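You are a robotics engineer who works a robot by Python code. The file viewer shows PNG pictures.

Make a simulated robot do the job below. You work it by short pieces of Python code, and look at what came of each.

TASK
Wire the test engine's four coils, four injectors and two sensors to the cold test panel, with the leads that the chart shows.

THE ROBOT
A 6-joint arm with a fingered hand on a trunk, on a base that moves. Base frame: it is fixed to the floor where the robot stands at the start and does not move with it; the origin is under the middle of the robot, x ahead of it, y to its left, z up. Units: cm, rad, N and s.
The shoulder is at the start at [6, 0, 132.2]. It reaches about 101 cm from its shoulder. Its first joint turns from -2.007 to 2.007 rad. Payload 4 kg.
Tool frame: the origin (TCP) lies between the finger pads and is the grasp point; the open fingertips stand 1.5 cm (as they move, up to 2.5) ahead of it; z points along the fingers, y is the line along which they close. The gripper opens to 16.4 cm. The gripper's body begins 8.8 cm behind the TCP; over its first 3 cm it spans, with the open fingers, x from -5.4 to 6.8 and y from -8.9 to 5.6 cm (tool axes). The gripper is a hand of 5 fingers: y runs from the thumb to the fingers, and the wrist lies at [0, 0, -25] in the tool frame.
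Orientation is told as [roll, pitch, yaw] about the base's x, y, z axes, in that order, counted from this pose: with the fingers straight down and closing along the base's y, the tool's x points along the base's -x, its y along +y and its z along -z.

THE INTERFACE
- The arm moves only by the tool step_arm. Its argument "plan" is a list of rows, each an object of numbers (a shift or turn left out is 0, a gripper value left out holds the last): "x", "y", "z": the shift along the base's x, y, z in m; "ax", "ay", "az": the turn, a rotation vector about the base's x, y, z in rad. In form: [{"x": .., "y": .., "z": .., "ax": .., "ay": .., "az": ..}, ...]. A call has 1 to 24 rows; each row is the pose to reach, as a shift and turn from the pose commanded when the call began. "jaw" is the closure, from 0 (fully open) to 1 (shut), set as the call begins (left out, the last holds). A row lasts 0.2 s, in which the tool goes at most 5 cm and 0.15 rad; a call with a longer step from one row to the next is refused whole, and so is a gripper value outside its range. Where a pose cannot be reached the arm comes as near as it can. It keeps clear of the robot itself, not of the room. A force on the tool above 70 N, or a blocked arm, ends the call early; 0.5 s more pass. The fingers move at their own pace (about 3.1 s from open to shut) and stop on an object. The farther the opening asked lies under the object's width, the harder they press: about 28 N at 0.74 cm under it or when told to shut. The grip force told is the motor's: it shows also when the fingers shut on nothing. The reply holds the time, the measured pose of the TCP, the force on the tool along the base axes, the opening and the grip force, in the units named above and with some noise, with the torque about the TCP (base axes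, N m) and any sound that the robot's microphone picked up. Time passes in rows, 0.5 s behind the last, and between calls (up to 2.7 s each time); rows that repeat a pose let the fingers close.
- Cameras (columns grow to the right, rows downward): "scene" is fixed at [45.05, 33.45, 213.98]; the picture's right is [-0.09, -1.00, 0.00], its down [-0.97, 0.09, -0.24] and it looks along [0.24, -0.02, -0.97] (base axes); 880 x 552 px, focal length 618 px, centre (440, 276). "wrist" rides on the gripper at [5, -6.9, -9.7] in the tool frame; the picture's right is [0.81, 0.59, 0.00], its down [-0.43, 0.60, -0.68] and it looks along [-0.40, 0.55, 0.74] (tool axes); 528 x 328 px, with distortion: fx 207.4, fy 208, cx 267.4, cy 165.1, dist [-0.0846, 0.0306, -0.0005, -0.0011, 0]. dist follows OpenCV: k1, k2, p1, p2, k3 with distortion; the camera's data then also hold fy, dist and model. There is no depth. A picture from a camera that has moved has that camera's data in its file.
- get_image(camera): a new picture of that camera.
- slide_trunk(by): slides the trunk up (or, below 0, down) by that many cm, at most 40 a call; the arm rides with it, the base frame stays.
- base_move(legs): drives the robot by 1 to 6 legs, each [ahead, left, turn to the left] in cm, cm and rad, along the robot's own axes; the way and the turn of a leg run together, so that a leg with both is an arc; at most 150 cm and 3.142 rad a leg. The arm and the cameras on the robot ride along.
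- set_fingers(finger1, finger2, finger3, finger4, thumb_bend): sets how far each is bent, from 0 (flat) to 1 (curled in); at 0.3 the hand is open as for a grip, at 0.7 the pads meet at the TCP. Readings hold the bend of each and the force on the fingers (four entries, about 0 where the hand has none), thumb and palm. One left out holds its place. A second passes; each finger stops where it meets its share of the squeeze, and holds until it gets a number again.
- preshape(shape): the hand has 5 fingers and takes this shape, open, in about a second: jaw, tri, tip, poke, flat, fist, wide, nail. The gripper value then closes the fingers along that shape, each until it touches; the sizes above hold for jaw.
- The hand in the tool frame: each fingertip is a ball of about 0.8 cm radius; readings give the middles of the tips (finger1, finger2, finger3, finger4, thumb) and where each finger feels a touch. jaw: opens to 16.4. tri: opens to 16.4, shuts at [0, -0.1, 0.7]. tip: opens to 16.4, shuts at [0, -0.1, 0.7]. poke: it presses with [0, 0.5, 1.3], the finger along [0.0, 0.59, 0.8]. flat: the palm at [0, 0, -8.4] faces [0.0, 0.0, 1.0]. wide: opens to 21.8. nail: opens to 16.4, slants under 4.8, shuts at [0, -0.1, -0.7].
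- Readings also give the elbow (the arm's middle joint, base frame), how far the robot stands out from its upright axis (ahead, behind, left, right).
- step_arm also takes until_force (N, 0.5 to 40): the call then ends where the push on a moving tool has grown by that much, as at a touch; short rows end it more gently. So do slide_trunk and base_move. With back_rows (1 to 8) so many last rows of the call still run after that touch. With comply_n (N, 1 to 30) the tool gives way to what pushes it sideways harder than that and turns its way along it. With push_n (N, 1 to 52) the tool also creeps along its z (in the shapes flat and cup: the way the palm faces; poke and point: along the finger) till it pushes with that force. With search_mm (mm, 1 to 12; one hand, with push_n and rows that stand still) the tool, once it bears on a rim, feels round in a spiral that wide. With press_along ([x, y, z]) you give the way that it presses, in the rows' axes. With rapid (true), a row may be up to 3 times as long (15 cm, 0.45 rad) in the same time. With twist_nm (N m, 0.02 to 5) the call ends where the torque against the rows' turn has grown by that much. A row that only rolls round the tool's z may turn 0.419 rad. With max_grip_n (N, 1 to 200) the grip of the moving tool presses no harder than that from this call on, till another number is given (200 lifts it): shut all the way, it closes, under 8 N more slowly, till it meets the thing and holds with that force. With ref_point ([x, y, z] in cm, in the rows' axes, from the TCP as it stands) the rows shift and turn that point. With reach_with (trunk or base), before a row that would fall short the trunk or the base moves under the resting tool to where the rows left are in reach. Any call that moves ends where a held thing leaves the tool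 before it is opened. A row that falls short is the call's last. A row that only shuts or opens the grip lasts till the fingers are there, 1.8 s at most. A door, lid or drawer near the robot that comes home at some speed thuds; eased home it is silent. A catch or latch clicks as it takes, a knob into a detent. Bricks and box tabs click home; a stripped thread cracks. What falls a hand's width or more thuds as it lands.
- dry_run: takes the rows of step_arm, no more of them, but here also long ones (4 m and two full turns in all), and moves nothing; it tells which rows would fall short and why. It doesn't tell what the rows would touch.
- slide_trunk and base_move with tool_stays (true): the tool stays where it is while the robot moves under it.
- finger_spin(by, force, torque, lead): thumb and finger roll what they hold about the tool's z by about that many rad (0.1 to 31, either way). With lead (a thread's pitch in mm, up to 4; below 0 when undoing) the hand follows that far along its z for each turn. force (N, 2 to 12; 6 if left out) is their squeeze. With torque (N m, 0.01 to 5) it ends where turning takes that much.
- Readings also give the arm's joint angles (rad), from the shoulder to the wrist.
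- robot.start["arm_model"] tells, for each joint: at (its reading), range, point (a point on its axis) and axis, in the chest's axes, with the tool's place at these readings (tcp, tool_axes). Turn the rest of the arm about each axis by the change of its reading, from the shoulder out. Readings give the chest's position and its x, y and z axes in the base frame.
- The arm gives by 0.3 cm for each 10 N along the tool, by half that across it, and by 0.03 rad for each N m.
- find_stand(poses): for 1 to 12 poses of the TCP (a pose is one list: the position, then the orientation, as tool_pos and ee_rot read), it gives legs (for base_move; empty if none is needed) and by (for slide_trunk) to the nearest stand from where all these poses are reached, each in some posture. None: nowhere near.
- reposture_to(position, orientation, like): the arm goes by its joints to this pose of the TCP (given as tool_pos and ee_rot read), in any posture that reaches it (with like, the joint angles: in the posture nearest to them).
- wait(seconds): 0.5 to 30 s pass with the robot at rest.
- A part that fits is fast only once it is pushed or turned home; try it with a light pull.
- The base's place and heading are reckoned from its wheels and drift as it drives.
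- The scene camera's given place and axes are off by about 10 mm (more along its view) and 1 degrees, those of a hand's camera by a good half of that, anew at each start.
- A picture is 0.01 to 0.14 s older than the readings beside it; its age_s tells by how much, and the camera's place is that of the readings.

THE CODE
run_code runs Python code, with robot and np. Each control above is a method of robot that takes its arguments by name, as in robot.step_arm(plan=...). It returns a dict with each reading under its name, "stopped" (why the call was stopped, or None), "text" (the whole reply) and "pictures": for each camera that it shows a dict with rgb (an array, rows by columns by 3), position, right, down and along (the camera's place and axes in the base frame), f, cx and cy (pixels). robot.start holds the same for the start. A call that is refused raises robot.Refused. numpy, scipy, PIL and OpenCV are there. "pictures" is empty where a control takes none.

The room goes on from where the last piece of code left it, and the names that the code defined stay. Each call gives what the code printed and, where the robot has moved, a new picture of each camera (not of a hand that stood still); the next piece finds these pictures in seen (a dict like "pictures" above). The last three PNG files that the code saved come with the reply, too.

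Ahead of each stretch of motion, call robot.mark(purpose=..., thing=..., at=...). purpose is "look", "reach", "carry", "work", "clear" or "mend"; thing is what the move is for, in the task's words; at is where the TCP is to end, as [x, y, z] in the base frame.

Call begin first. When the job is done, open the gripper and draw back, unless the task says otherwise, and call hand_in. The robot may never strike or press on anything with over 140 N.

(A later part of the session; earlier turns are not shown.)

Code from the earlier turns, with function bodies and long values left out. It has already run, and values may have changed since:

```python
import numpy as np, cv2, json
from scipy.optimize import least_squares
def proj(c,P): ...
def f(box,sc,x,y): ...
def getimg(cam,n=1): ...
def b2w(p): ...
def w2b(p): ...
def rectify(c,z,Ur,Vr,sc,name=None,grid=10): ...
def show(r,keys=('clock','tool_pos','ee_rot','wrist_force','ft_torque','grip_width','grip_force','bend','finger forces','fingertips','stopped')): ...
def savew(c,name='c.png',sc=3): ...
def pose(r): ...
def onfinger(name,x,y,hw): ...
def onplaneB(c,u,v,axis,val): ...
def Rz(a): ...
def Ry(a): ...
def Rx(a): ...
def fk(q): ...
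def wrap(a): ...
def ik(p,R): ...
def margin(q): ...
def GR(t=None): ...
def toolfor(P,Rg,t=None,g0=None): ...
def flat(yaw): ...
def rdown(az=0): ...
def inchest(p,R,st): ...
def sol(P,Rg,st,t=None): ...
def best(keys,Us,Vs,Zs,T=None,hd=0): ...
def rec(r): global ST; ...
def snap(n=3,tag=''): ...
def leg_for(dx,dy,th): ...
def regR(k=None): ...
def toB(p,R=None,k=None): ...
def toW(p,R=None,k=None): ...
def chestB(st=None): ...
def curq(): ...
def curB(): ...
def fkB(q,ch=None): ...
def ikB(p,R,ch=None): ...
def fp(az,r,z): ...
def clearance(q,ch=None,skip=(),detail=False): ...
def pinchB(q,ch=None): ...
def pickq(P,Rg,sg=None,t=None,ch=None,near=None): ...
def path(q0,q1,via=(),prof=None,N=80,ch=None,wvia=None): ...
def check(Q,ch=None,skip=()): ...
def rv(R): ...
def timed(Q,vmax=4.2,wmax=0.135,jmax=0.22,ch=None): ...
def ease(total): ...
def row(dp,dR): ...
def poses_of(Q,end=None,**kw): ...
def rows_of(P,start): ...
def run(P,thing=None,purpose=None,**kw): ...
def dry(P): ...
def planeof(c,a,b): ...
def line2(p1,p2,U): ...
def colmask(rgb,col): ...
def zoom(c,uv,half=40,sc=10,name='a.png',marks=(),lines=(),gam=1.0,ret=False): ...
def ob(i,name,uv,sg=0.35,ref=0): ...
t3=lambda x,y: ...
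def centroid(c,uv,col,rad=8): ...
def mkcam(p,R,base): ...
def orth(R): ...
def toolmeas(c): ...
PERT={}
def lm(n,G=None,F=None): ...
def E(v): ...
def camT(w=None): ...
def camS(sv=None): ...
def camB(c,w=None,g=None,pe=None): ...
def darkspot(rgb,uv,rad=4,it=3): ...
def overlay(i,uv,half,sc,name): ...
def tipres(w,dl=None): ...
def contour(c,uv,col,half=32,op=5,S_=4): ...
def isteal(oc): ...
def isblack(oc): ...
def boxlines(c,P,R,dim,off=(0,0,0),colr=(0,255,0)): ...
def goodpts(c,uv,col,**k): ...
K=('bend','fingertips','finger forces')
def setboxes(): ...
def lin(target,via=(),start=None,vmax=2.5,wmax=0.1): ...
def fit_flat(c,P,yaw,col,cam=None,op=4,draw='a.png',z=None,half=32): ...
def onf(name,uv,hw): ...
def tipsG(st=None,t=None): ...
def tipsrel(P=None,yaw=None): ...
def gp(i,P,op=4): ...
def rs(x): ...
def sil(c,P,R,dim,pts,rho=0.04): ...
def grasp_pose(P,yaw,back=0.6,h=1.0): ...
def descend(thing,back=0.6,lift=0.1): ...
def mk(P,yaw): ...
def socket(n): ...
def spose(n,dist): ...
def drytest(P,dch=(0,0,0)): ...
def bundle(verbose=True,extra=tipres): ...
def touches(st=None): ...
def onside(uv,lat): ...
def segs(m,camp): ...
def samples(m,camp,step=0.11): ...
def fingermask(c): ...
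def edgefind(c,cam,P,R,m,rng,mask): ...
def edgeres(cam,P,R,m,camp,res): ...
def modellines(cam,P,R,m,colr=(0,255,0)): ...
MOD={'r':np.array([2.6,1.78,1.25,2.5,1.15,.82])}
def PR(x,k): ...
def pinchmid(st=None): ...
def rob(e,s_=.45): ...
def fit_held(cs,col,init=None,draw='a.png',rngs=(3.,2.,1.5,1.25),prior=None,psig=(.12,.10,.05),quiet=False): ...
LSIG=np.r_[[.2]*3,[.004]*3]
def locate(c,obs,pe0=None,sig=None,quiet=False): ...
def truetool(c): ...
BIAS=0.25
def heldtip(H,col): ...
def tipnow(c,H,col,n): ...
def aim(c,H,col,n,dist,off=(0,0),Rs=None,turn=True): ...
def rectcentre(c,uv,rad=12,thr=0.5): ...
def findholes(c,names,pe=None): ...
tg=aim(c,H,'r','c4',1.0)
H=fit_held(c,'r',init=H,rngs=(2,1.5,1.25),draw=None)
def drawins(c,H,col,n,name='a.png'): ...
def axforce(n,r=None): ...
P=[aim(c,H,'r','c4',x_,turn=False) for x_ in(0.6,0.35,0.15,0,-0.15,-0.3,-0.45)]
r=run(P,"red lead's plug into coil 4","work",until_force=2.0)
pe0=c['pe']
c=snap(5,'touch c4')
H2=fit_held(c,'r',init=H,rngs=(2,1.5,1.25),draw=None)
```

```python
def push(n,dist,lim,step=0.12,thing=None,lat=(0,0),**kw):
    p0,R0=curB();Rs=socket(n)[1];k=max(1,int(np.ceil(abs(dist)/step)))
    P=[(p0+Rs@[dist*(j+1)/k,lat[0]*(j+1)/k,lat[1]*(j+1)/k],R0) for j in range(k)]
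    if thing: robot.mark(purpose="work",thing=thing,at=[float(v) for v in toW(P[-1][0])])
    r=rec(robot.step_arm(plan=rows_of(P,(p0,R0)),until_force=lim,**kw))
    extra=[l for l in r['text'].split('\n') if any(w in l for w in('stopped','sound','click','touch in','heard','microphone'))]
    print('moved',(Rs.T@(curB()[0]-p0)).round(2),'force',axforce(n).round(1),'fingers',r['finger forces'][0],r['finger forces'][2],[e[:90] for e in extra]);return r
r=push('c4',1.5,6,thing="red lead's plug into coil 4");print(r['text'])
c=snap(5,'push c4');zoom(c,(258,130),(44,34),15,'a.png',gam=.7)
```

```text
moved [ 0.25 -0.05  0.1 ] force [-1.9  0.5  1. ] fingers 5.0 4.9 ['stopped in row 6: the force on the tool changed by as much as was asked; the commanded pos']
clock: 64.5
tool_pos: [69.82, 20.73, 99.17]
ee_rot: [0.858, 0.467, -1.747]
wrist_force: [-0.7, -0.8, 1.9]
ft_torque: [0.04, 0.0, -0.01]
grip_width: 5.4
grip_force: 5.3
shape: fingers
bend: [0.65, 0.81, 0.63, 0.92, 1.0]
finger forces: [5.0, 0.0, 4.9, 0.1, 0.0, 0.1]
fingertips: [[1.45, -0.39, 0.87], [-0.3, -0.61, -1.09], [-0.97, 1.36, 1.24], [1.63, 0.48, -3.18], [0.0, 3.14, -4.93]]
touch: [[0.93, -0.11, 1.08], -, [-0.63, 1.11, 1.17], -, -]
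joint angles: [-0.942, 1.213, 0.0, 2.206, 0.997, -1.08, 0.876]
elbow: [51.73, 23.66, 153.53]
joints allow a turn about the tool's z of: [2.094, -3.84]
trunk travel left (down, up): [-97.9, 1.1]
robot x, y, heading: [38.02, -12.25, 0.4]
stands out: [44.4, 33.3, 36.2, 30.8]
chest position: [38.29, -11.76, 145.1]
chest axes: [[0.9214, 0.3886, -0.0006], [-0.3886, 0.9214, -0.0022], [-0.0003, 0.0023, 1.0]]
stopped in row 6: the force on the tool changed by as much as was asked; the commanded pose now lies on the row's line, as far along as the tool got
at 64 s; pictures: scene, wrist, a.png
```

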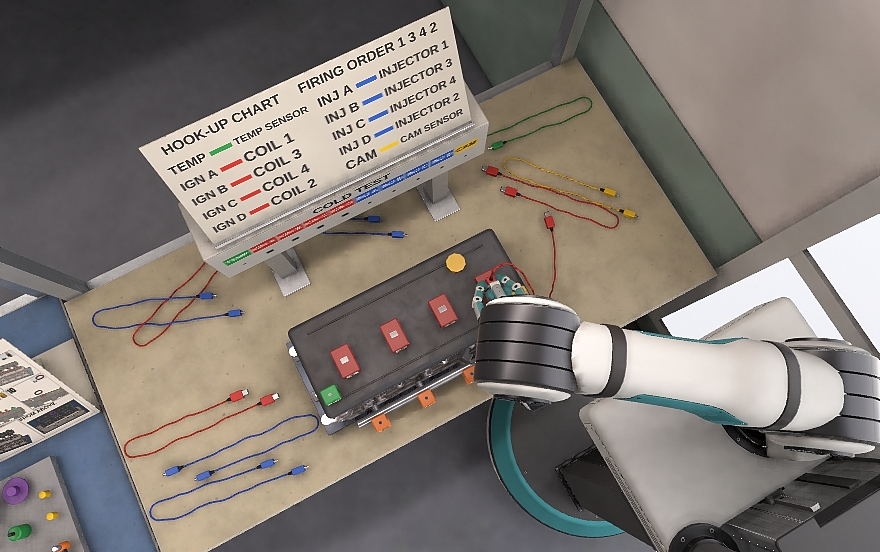

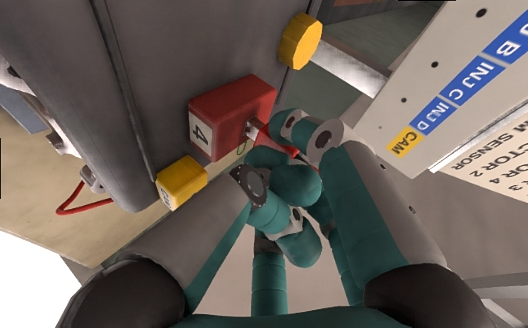

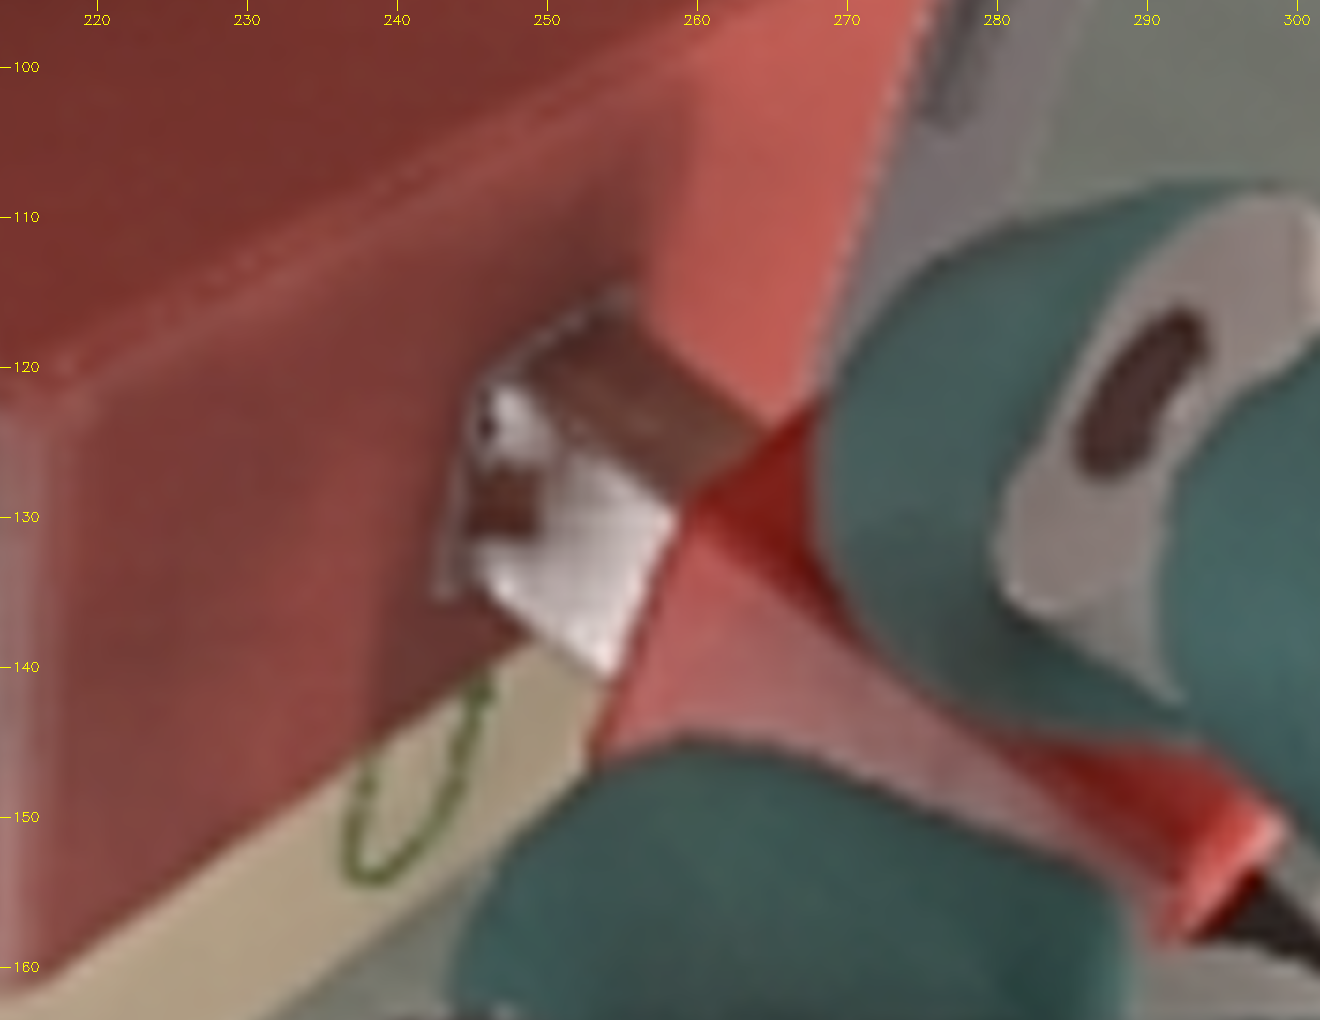

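```python
def search(n,mm,force,rows=10,thing=None):
    p0,R0=curB();Rs=socket(n)[1];dv=toW(Rs[:,0])-toW(np.zeros(3))
    if thing: robot.mark(purpose="work",thing=thing,at=[float(v) for v in toW(p0+Rs[:,0]*1.2)])
    r=rec(robot.step_arm(plan=[dict(x=0.)]*rows,push_n=force,search_mm=mm,press_along=[float(v) for v in dv]))
    show(r,('clock','finger forces','fingertips'));print('moved',(Rs.T@(curB()[0]-p0)).round(2),'force',axforce(n).round(1));return r
r=search('c4',2,4,thing="red lead's plug into coil 4")
c=snap(5,'search c4');zoom(c,(258,130),(44,34),15,'a.png',gam=.7)
```

```text
clock 80.9
finger forces [5.4, 0.0, 4.8, 0.0, 0.0, 0.0]
fingertips [[1.25, -0.48, 0.91], [-0.41, -0.69, -1.13], [-0.94, 1.6, 1.13], [1.63, 0.48, -3.18], [0.0, 3.14, -4.93]]
>> mean force: [0.18, 0.13, 1.11]
>> touch: [[0.9, -0.18, 1.02], -, [-0.45, 1.01, 1.04], -, -]
>> joints allow a turn about the tool's z of: [2.094, -3.84]
>> the tool went since the first touch: [-0.43, -0.05, -0.43]
moved [ 0.54 -0.18  0.41] force [-1.1  0.2 -1.4]
at 81 s; pictures: scene, wrist, a.png
```

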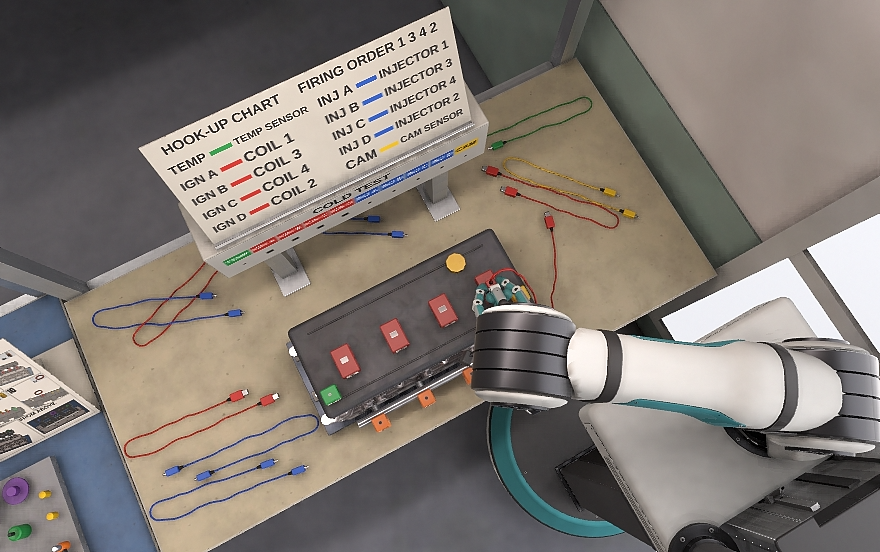

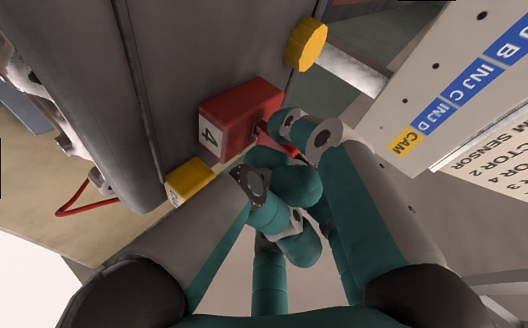

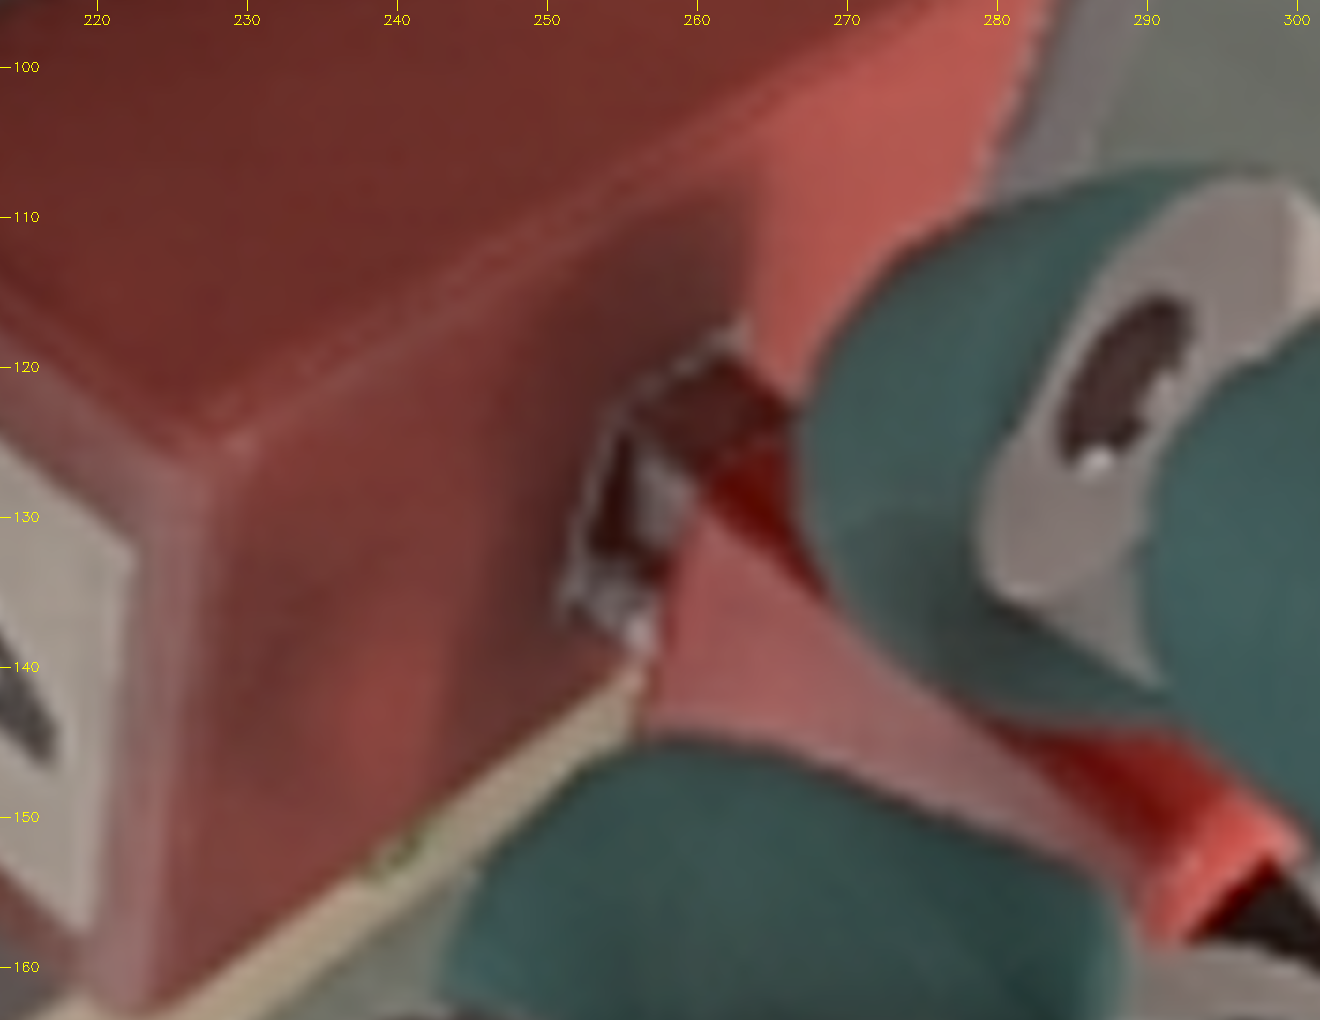

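```python
r=push('c4',1.0,8,step=.1,lat=(0.05,-0.2),thing="red lead's plug into coil 4");show(r,K)
c=snap(5,'push2 c4');zoom(c,(258,130),(44,34),15,'a.png',gam=.7)
```

```text
moved [ 0.82  0.01 -0.04] force [-5.9  0.1  1.4] fingers 6.0 5.9 []
bend [0.65, 0.81, 0.63, 0.92, 1.0]
fingertips [[1.41, -0.38, 0.96], [-0.41, -0.69, -1.13], [-0.91, 1.62, 1.2], [1.63, 0.48, -3.18], [0.0, 3.14, -4.93]]
finger forces [6.0, 0.0, 5.9, 0.1, 0.0, 0.1]
>> touch: [[1.01, -0.14, 1.0], -, [-0.5, 1.23, 1.12], -, -]
>> joints allow a turn about the tool's z of: [2.094, -3.84]
at 83 s; pictures: scene, wrist, a.png
```

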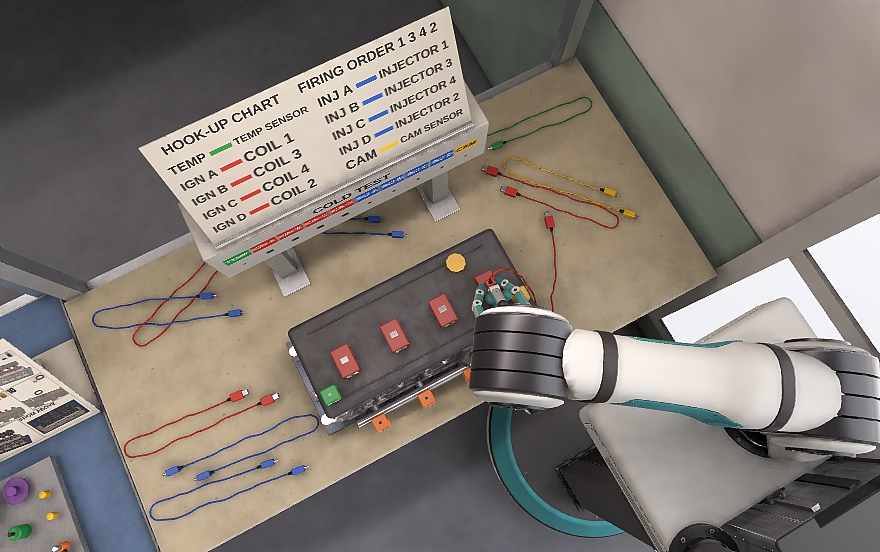

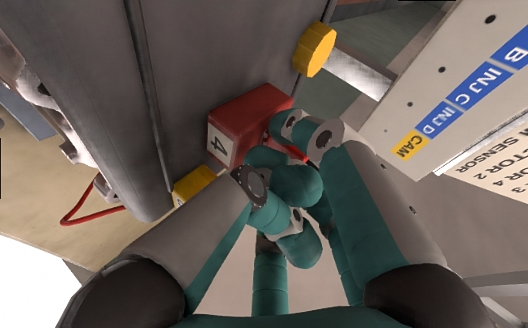

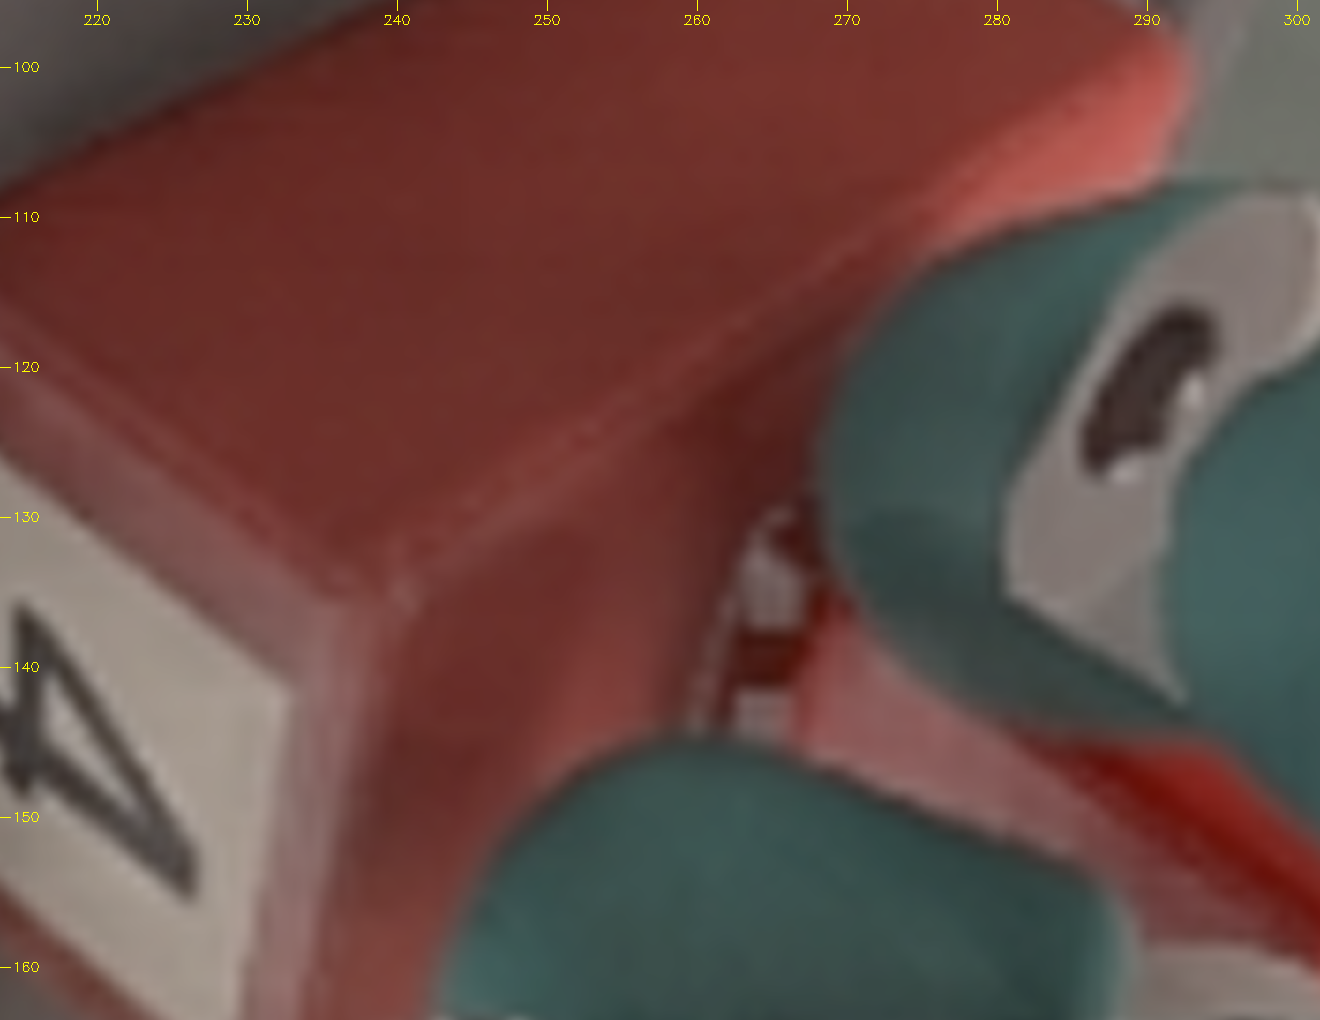

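```python
r=rec(robot.set_fingers(finger1=0.615,finger3=0.615));show(r,K)
p0,R0=curB();Rs=rdown()
# plug as it stands: tip about 0.7 cm in
mid=np.array(tipsG()[0]);pm=p0+R0@mid;print('pinch in socket frame',Rs.T@(pm-lm('c4')))
want=lm('c4')+Rs@[-(2.55+1.33-0.7+1.15),0,0]
dlt=np.array([(Rs.T@(want-pm))[0],0,0])
r=run(lin((p0+Rs@dlt,R0),vmax=1.5),"red lead's plug into coil 4","work");show(r,K)
pe0=np.array([-0.02,0.08,-0.02,0,0,0.]);c=snap(5,'behind c4')
locate(c,findholes(c,['pINJD','pINJC'],pe0),pe0,LSIG*.5)
cam=camB(c,pe=c['pe'])
zoom(c,(258,130),(50,40),13,'a.png',gam=.7,lines=modellines(cam,lm('c4')+Rs@[-2.55+.7,0,0],Rs,MOD['r']))
p,R=truetool(c);print((p+np.array(ST['fingertips'])[[0,2]]@R.T-lm('c4'))@Rs)
```

```text
bend [0.61, 0.81, 0.6, 0.93, 1.0]
fingertips [[2.52, -0.81, 0.73], [-0.36, -0.63, -1.23], [-1.65, 2.34, 0.77], [1.62, 0.5, -3.23], [0.0, 3.14, -4.93]]
finger forces [0.0, 0.0, 0.0, 0.0, 0.2, 0.0]
>> mean force: [-0.05, 0.04, 0.98]
pinch in socket frame [-1.66 -0.46  0.5 ]
bend [0.61, 0.81, 0.61, 0.93, 1.0]
fingertips [[2.52, -0.81, 0.73], [-0.36, -0.63, -1.23], [-1.52, 2.16, 0.62], [1.62, 0.5, -3.23], [-0.02, 3.08, -5.11]]
finger forces [0.0, 0.1, 0.0, 0.0, 0.0, 0.0]
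>> joints allow a turn about the tool's z of: [2.094, -3.84]
pINJD [394.1  94.2] pred [393.9  95. ] area 17.9375 | pINJC [423.   58.7] pred [422.8  59.7] area 28.75 | 
pose error [-0.04  0.01  0.02] [ 0.01 -0.02 -0.04] res [-0.   0.   0.   0.1]
[[-4.12 -2.91  0.09]
 [-4.4   2.01  1.02]]
at 86 s; pictures: scene, wrist, a.png
```

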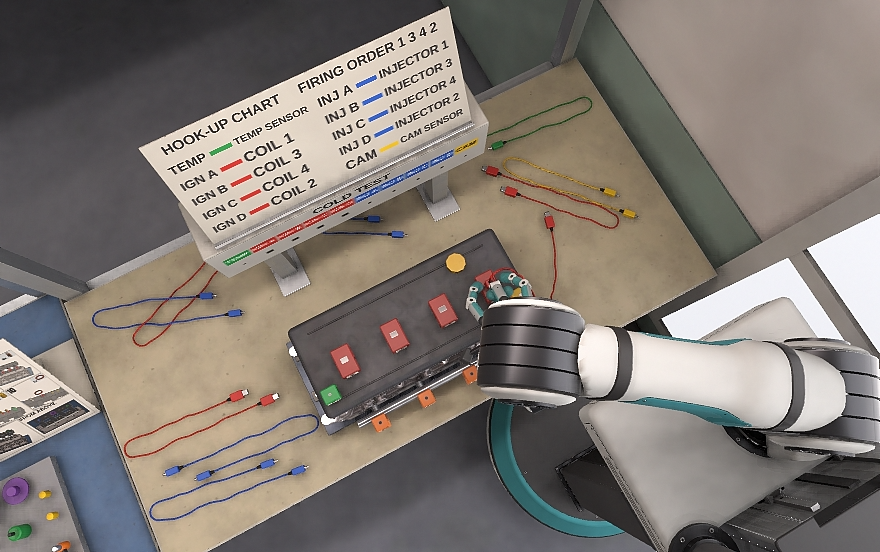

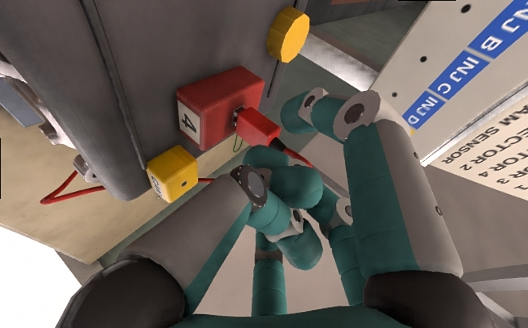

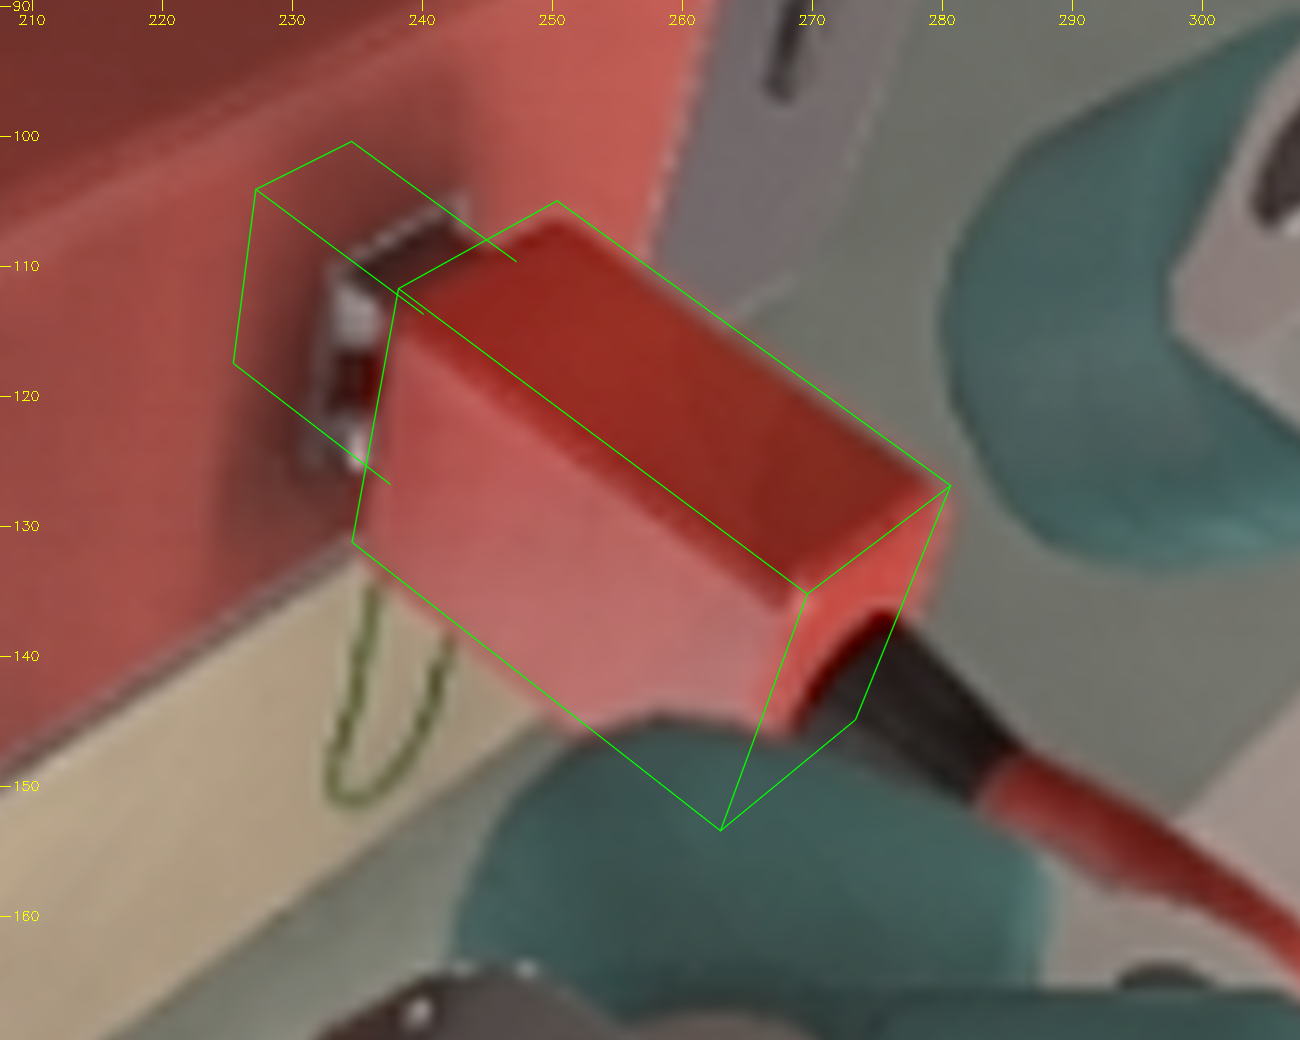

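```python
p0,R0=curB();r=run([(p0+Rs@[-0.35,0.25,-0.75],R0)],"red lead's plug into coil 4","work")
r=rec(robot.set_fingers(finger1=0.69,finger3=0.69));show(r,K)
c=snap(4,'relief c4');locate(c,findholes(c,['pINJD','pINJC'],pe0),pe0,LSIG*.5);cam=camB(c,pe=c['pe'])
zoom(c,(258,130),(50,40),13,'a.png',gam=.7,lines=modellines(cam,lm('c4')+Rs@[-2.55+.7,0,0],Rs,MOD['r']))
p,R=truetool(c);print((p+np.array(ST['fingertips'])[[0,2]]@R.T-lm('c4'))@Rs)
```

```text
bend [0.69, 0.81, 0.68, 0.93, 1.0]
fingertips [[1.11, -0.33, 0.73], [-0.36, -0.63, -1.23], [-0.66, 0.84, 0.67], [1.62, 0.5, -3.23], [0.04, 3.08, -5.03]]
finger forces [1.8, 0.0, 1.0, 0.0, 0.0, 0.0]
>> mean force: [0.22, 0.08, -0.01]
>> touch: [[0.4, -0.33, 0.76], -, [-0.2, 0.31, 0.61], -, -]
pINJD [391.9  93.4] pred [391.5  94.2] area 18.4375 | pINJC [421.1  57. ] pred [420.8  57.9] area 29.3125 | 
pose error [-0.05  0.01  0.01] [ 0.01 -0.02 -0.04] res [-0.1  0.1  0.1  0. ]
[[-4.17 -1.31 -0.22]
 [-4.21  0.76  0.25]]
at 88 s; pictures: scene, wrist, a.png
```

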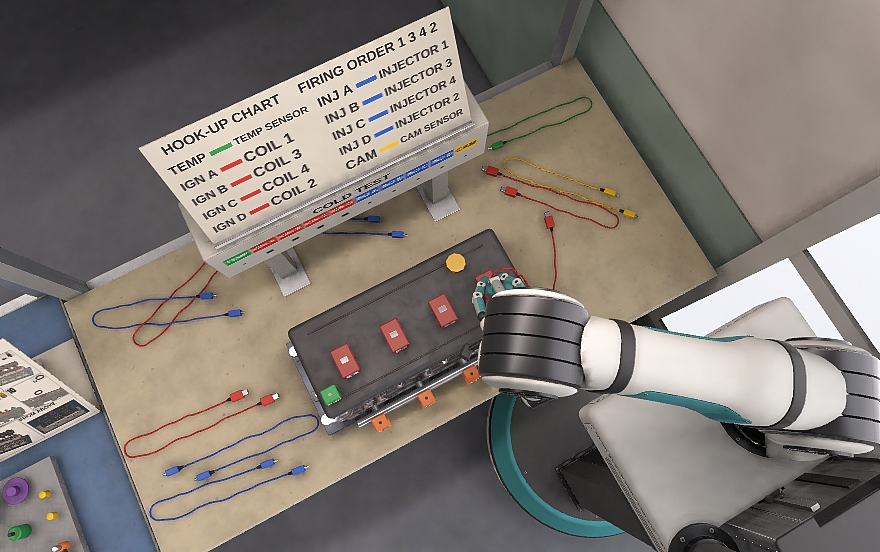

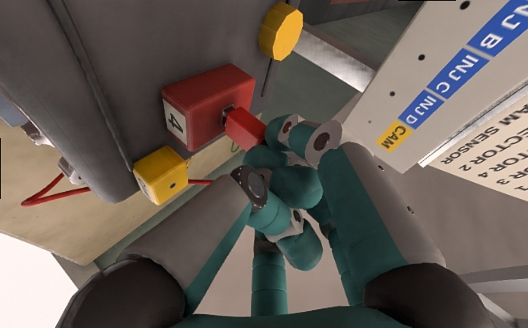

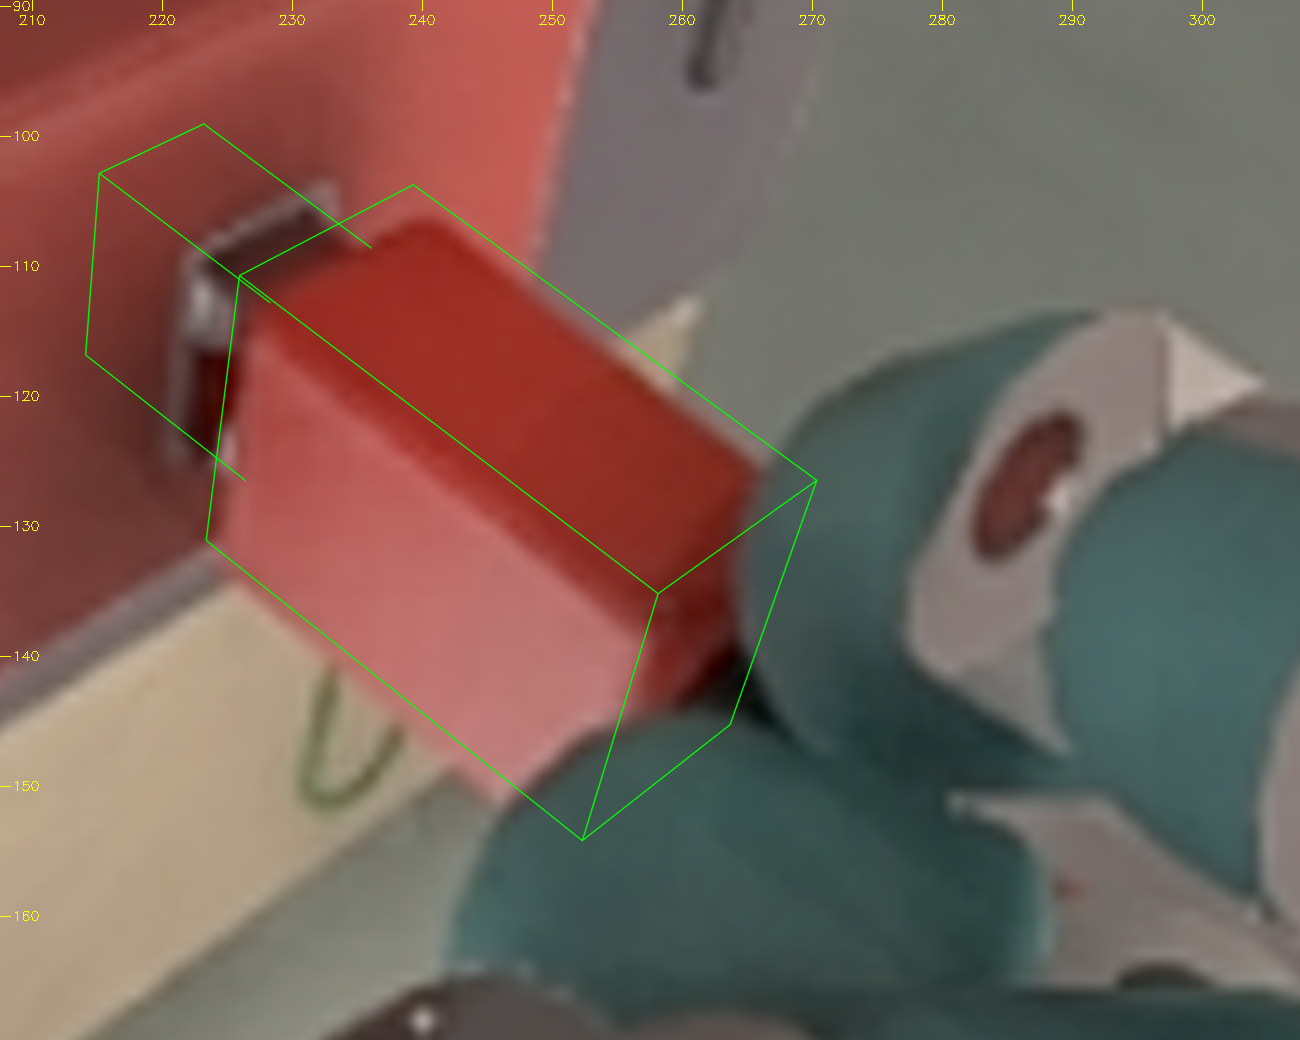

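```python
r=push('c4',1.5,14,step=.12,thing="red lead's plug into coil 4");show(r,K)
c=snap(4,'press c4');locate(c,findholes(c,['pINJD','pINJC'],pe0),pe0,LSIG*.5);cam=camB(c,pe=c['pe'])
zoom(c,(258,130),(50,40),13,'a.png',gam=.7,lines=modellines(cam,lm('c4')+Rs@[-2.55+.7,0,0],Rs,MOD['r']))
p,R=truetool(c);print((p+np.array(ST['fingertips'])[[0,2]]@R.T-lm('c4'))@Rs)
```

```text
moved [ 0.54 -0.02  0.05] force [-0.6 -0.1 -0.2] fingers 1.3 0.7 ['heard: snap', 'stopped in row 11: the force on the tool changed by as much as was asked; the commanded po']
bend [0.68, 0.81, 0.68, 0.93, 1.0]
fingertips [[1.19, -0.25, 0.66], [-0.36, -0.63, -1.23], [-0.51, 0.93, 0.69], [1.62, 0.5, -3.23], [0.04, 3.08, -5.03]]
finger forces [1.3, 0.1, 0.7, 0.0, 0.0, 0.0]
>> touch: [[0.56, -0.31, 0.76], -, [0.01, 0.4, 0.64], -, -]
>> joints allow a turn about the tool's z of: [2.094, -3.84]
>> heard: snap
>> stopped in row 11: the force on the tool changed by as much as was asked; the commanded pose now lies on the row's line, as far along as the tool got
pINJD [394.2  94.2] pred [394.1  94.8] area 18.375 | pINJC [423.9  57.8] pred [423.7  58.6] area 30.125 | 
pose error [-0.03  0.03  0.01] [ 0.01 -0.02 -0.03] res [-0.   0.   0.   0.1]
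[[-3.76 -1.34 -0.16]
 [-3.78  0.7   0.2 ]]
at 90 s; pictures: scene, wrist, a.png
```

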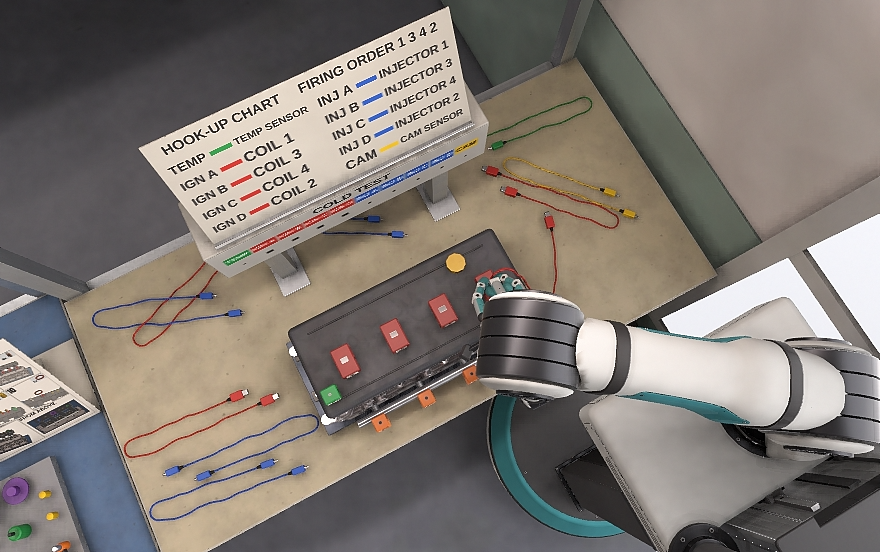

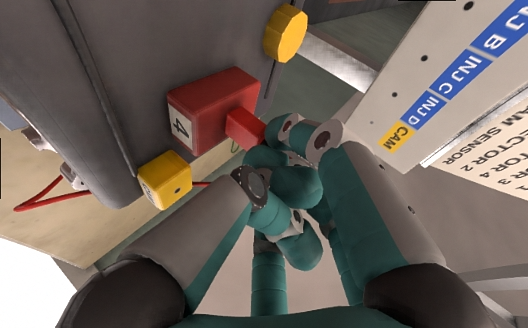

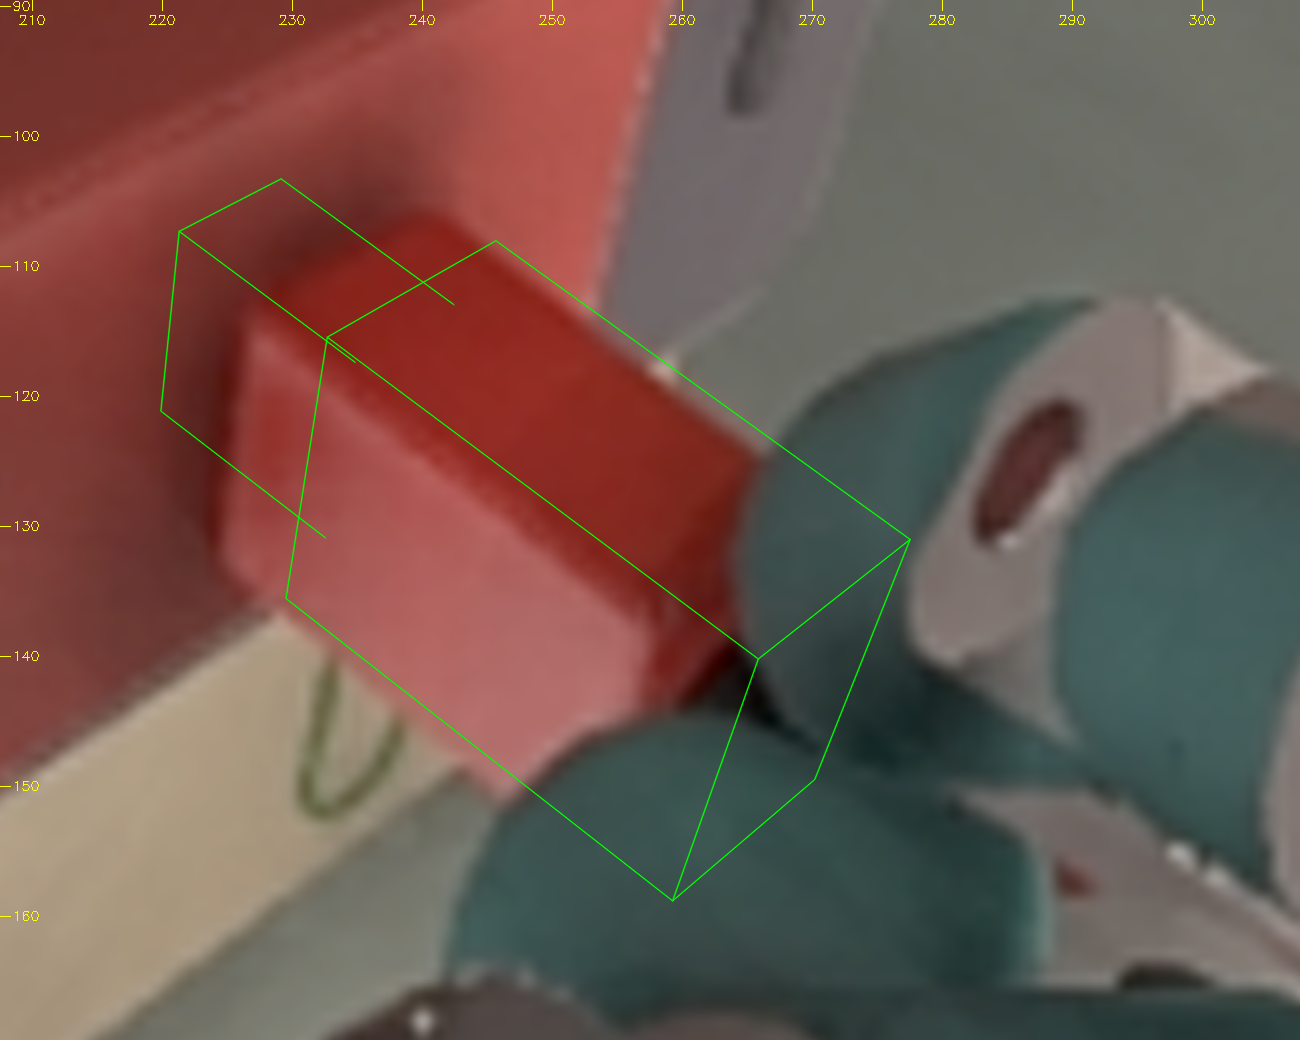

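```python
r=rec(robot.set_fingers(finger1=0.75,finger3=0.75));show(r,K)
r=push('c4',-0.7,3.0,step=.12,thing="red lead's plug in coil 4: light pull")
c=snap(3,'pull c4');locate(c,findholes(c,['pINJD','pINJC'],pe0),pe0,LSIG*.5);cam=camB(c,pe=c['pe'])
zoom(c,(258,130),(50,40),13,'a.png',gam=.7,lines=modellines(cam,lm('c4')+Rs@[-1.33,0,0],Rs,MOD['r']))
r=rec(robot.set_fingers(finger1=0.615,finger3=0.615));show(r,K)
```

```text
bend [0.72, 0.81, 0.7, 0.93, 1.0]
fingertips [[0.49, -0.4, 0.23], [-0.39, -0.7, -1.11], [-0.75, 0.62, 0.56], [1.62, 0.5, -3.23], [0.04, 3.08, -5.03]]
finger forces [6.7, 0.1, 8.7, 0.0, 0.0, 0.0]
>> mean force: [4.75, 0.74, 6.65]
>> touch: [[-0.05, -0.32, 0.3], -, [-0.42, 0.14, 0.46], -, -]
moved [-0.25 -0.09 -0.29] force [-5.5  1.6 -5.3] fingers 6.6 7.9 ['stopped in row 4: the force on the tool changed by as much as was asked; the commanded pos']
pINJD [390.3  94.3] pred [389.7  94.6] area 18.3125 | pINJC [419.7  57.9] pred [419.1  58.1] area 29.5 | 
pose error [-0.04  0.04 -0.05] [ 0.01  0.01 -0.02] res [-0.1  0.1  0.  -0.1]
bend [0.61, 0.81, 0.61, 0.93, 1.0]
fingertips [[2.4, -0.93, 0.69], [-0.39, -0.7, -1.11], [-1.63, 2.09, 0.72], [1.74, 0.45, -3.35], [-0.04, 3.13, -5.01]]
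finger forces [0.0, 0.0, 0.0, 0.0, 0.1, 0.0]
>> mean force: [1.7, 0.27, 1.51]
at 94 s; pictures: scene, wrist, a.png
```

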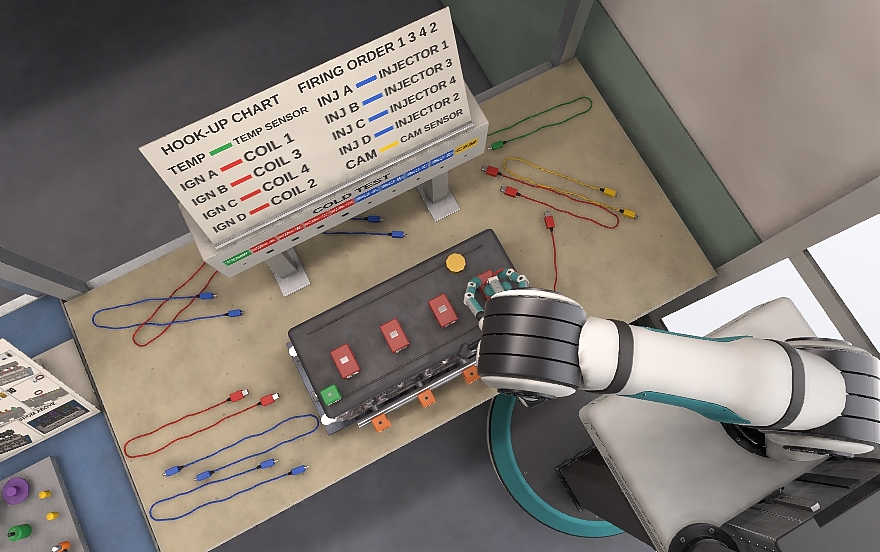

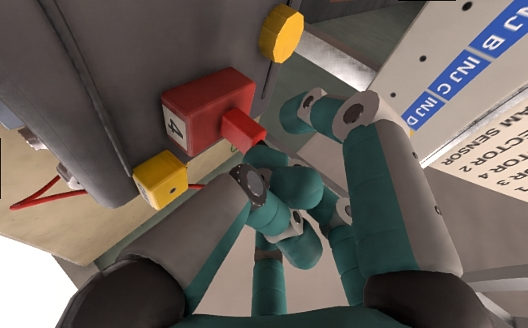

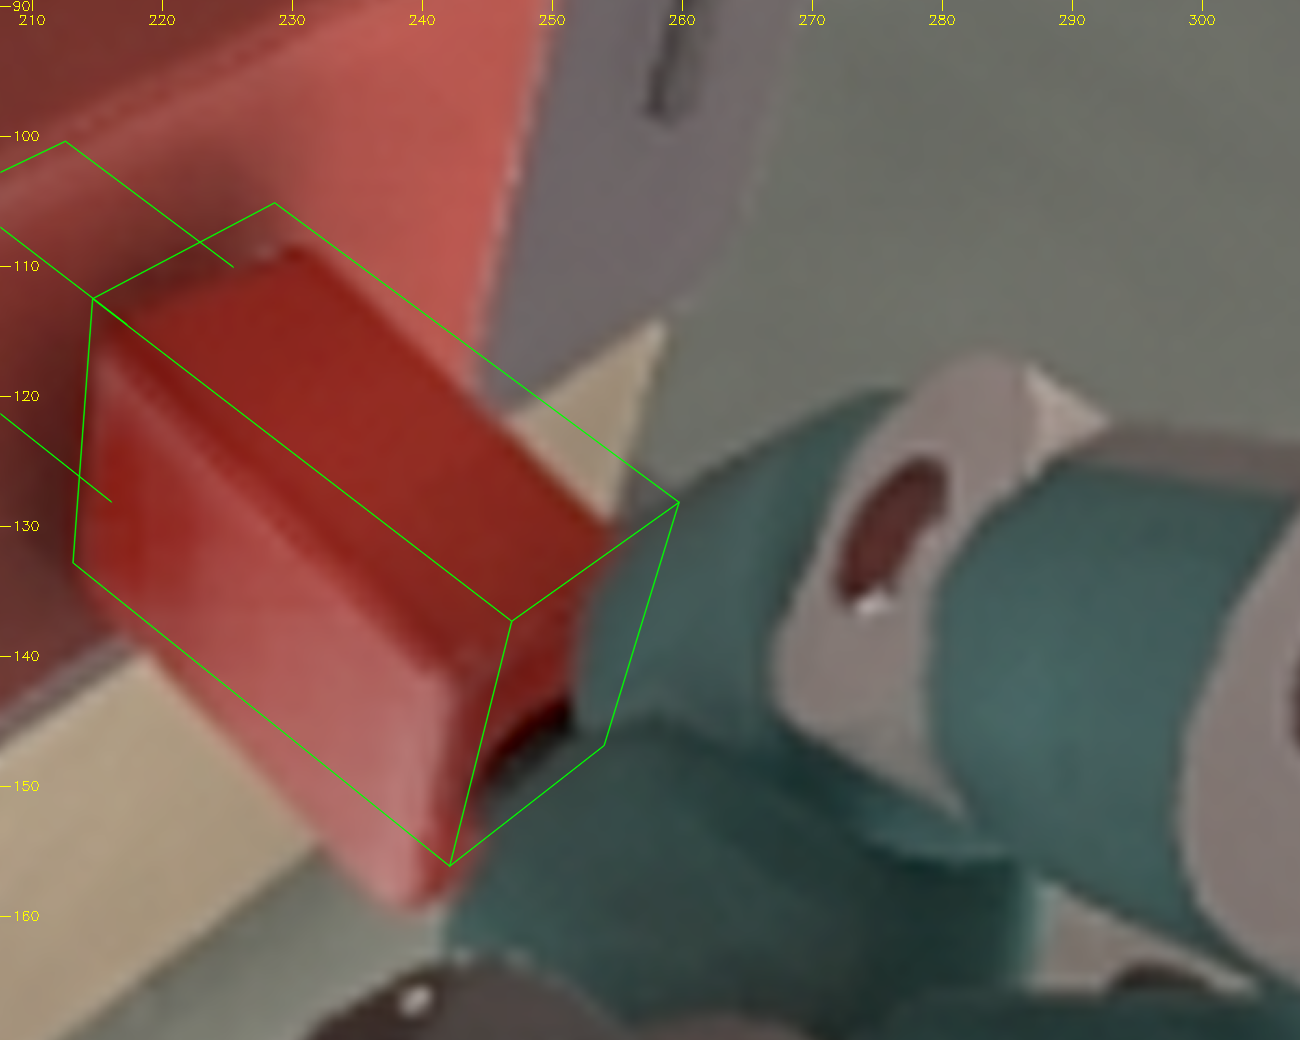

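```python
c=snap(3,'open c4');locate(c,findholes(c,['pINJD','pINJC'],pe0),pe0,LSIG*.5)
p,R=truetool(c);now=(p+R@tipsG()[0]-lm('c4'))@Rs;print(now)
p0,R0=curB();r=run(lin((p0+Rs@(np.array([-2.1,-0.28,0.15])-now),R0),vmax=1.2),"red lead's plug in coil 4: light pull","work")
r=rec(robot.set_fingers(finger1=0.7,finger3=0.7));show(r,K)
r=push('c4',-0.8,4.0,step=.1,thing="red lead's plug in coil 4: light pull");show(r,K)
r=rec(robot.set_fingers(finger1=0.615,finger3=0.615))
c=snap(3,'pulled c4');locate(c,findholes(c,['pINJD','pINJC'],pe0),pe0,LSIG*.5);cam=camB(c,pe=c['pe'])
zoom(c,(258,130),(50,40),13,'a.png',gam=.7,lines=modellines(cam,lm('c4')+Rs@[-1.33,0,0],Rs,MOD['r']))
```

```text
pINJD [392.7  94.5] pred [391.4  94.7] area 18.4375 | pINJC [422.4  58.2] pred [420.8  58.5] area 29.625 | 
pose error [-0.03 -0.   -0.12] [ 0.    0.05 -0.04] res [-0.  -0.  -0.1  0. ]
[-4.17 -0.31 -0.33]
bend [0.64, 0.81, 0.63, 0.93, 1.0]
fingertips [[1.51, -0.54, 1.08], [-0.39, -0.7, -1.11], [-0.99, 1.4, 1.08], [1.74, 0.45, -3.35], [-0.04, 3.13, -5.01]]
finger forces [5.1, 0.1, 4.3, 0.1, 0.1, 0.0]
>> mean force: [-0.53, -0.05, 1.19]
>> touch: [[0.99, -0.16, 1.19], -, [-0.52, 0.96, 1.01], -, -]
moved [-0.37 -0.01 -0.06] force [ 1.7 -0.3  0.6] fingers 4.9 5.1 ['stopped in row 8: the force on the tool changed by as much as was asked; the commanded pos']
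bend [0.64, 0.81, 0.64, 0.93, 1.0]
fingertips [[1.39, -0.62, 1.07], [-0.39, -0.7, -1.11], [-1.06, 1.04, 1.09], [1.74, 0.45, -3.35], [0.1, 3.1, -4.98]]
finger forces [4.9, 0.0, 5.1, 0.0, 0.1, 0.0]
>> touch: [[0.95, -0.35, 1.27], -, [-0.72, 0.8, 1.01], -, -]
>> joints allow a turn about the tool's z of: [2.094, -3.84]
>> stopped in row 8: the force on the tool changed by as much as was asked; the commanded pose now lies on the row's line, as far along as the tool got
pINJD [403.   99.3] pred [402.5  99.5] area 18.375 | pINJC [434.5  63.7] pred [433.9  63.8] area 30.0 | 
pose error [-0.03  0.05 -0.05] [ 0.    0.02 -0.02] res [-0.  0. -0. -0.]
at 99 s; pictures: scene, wrist, a.png
```

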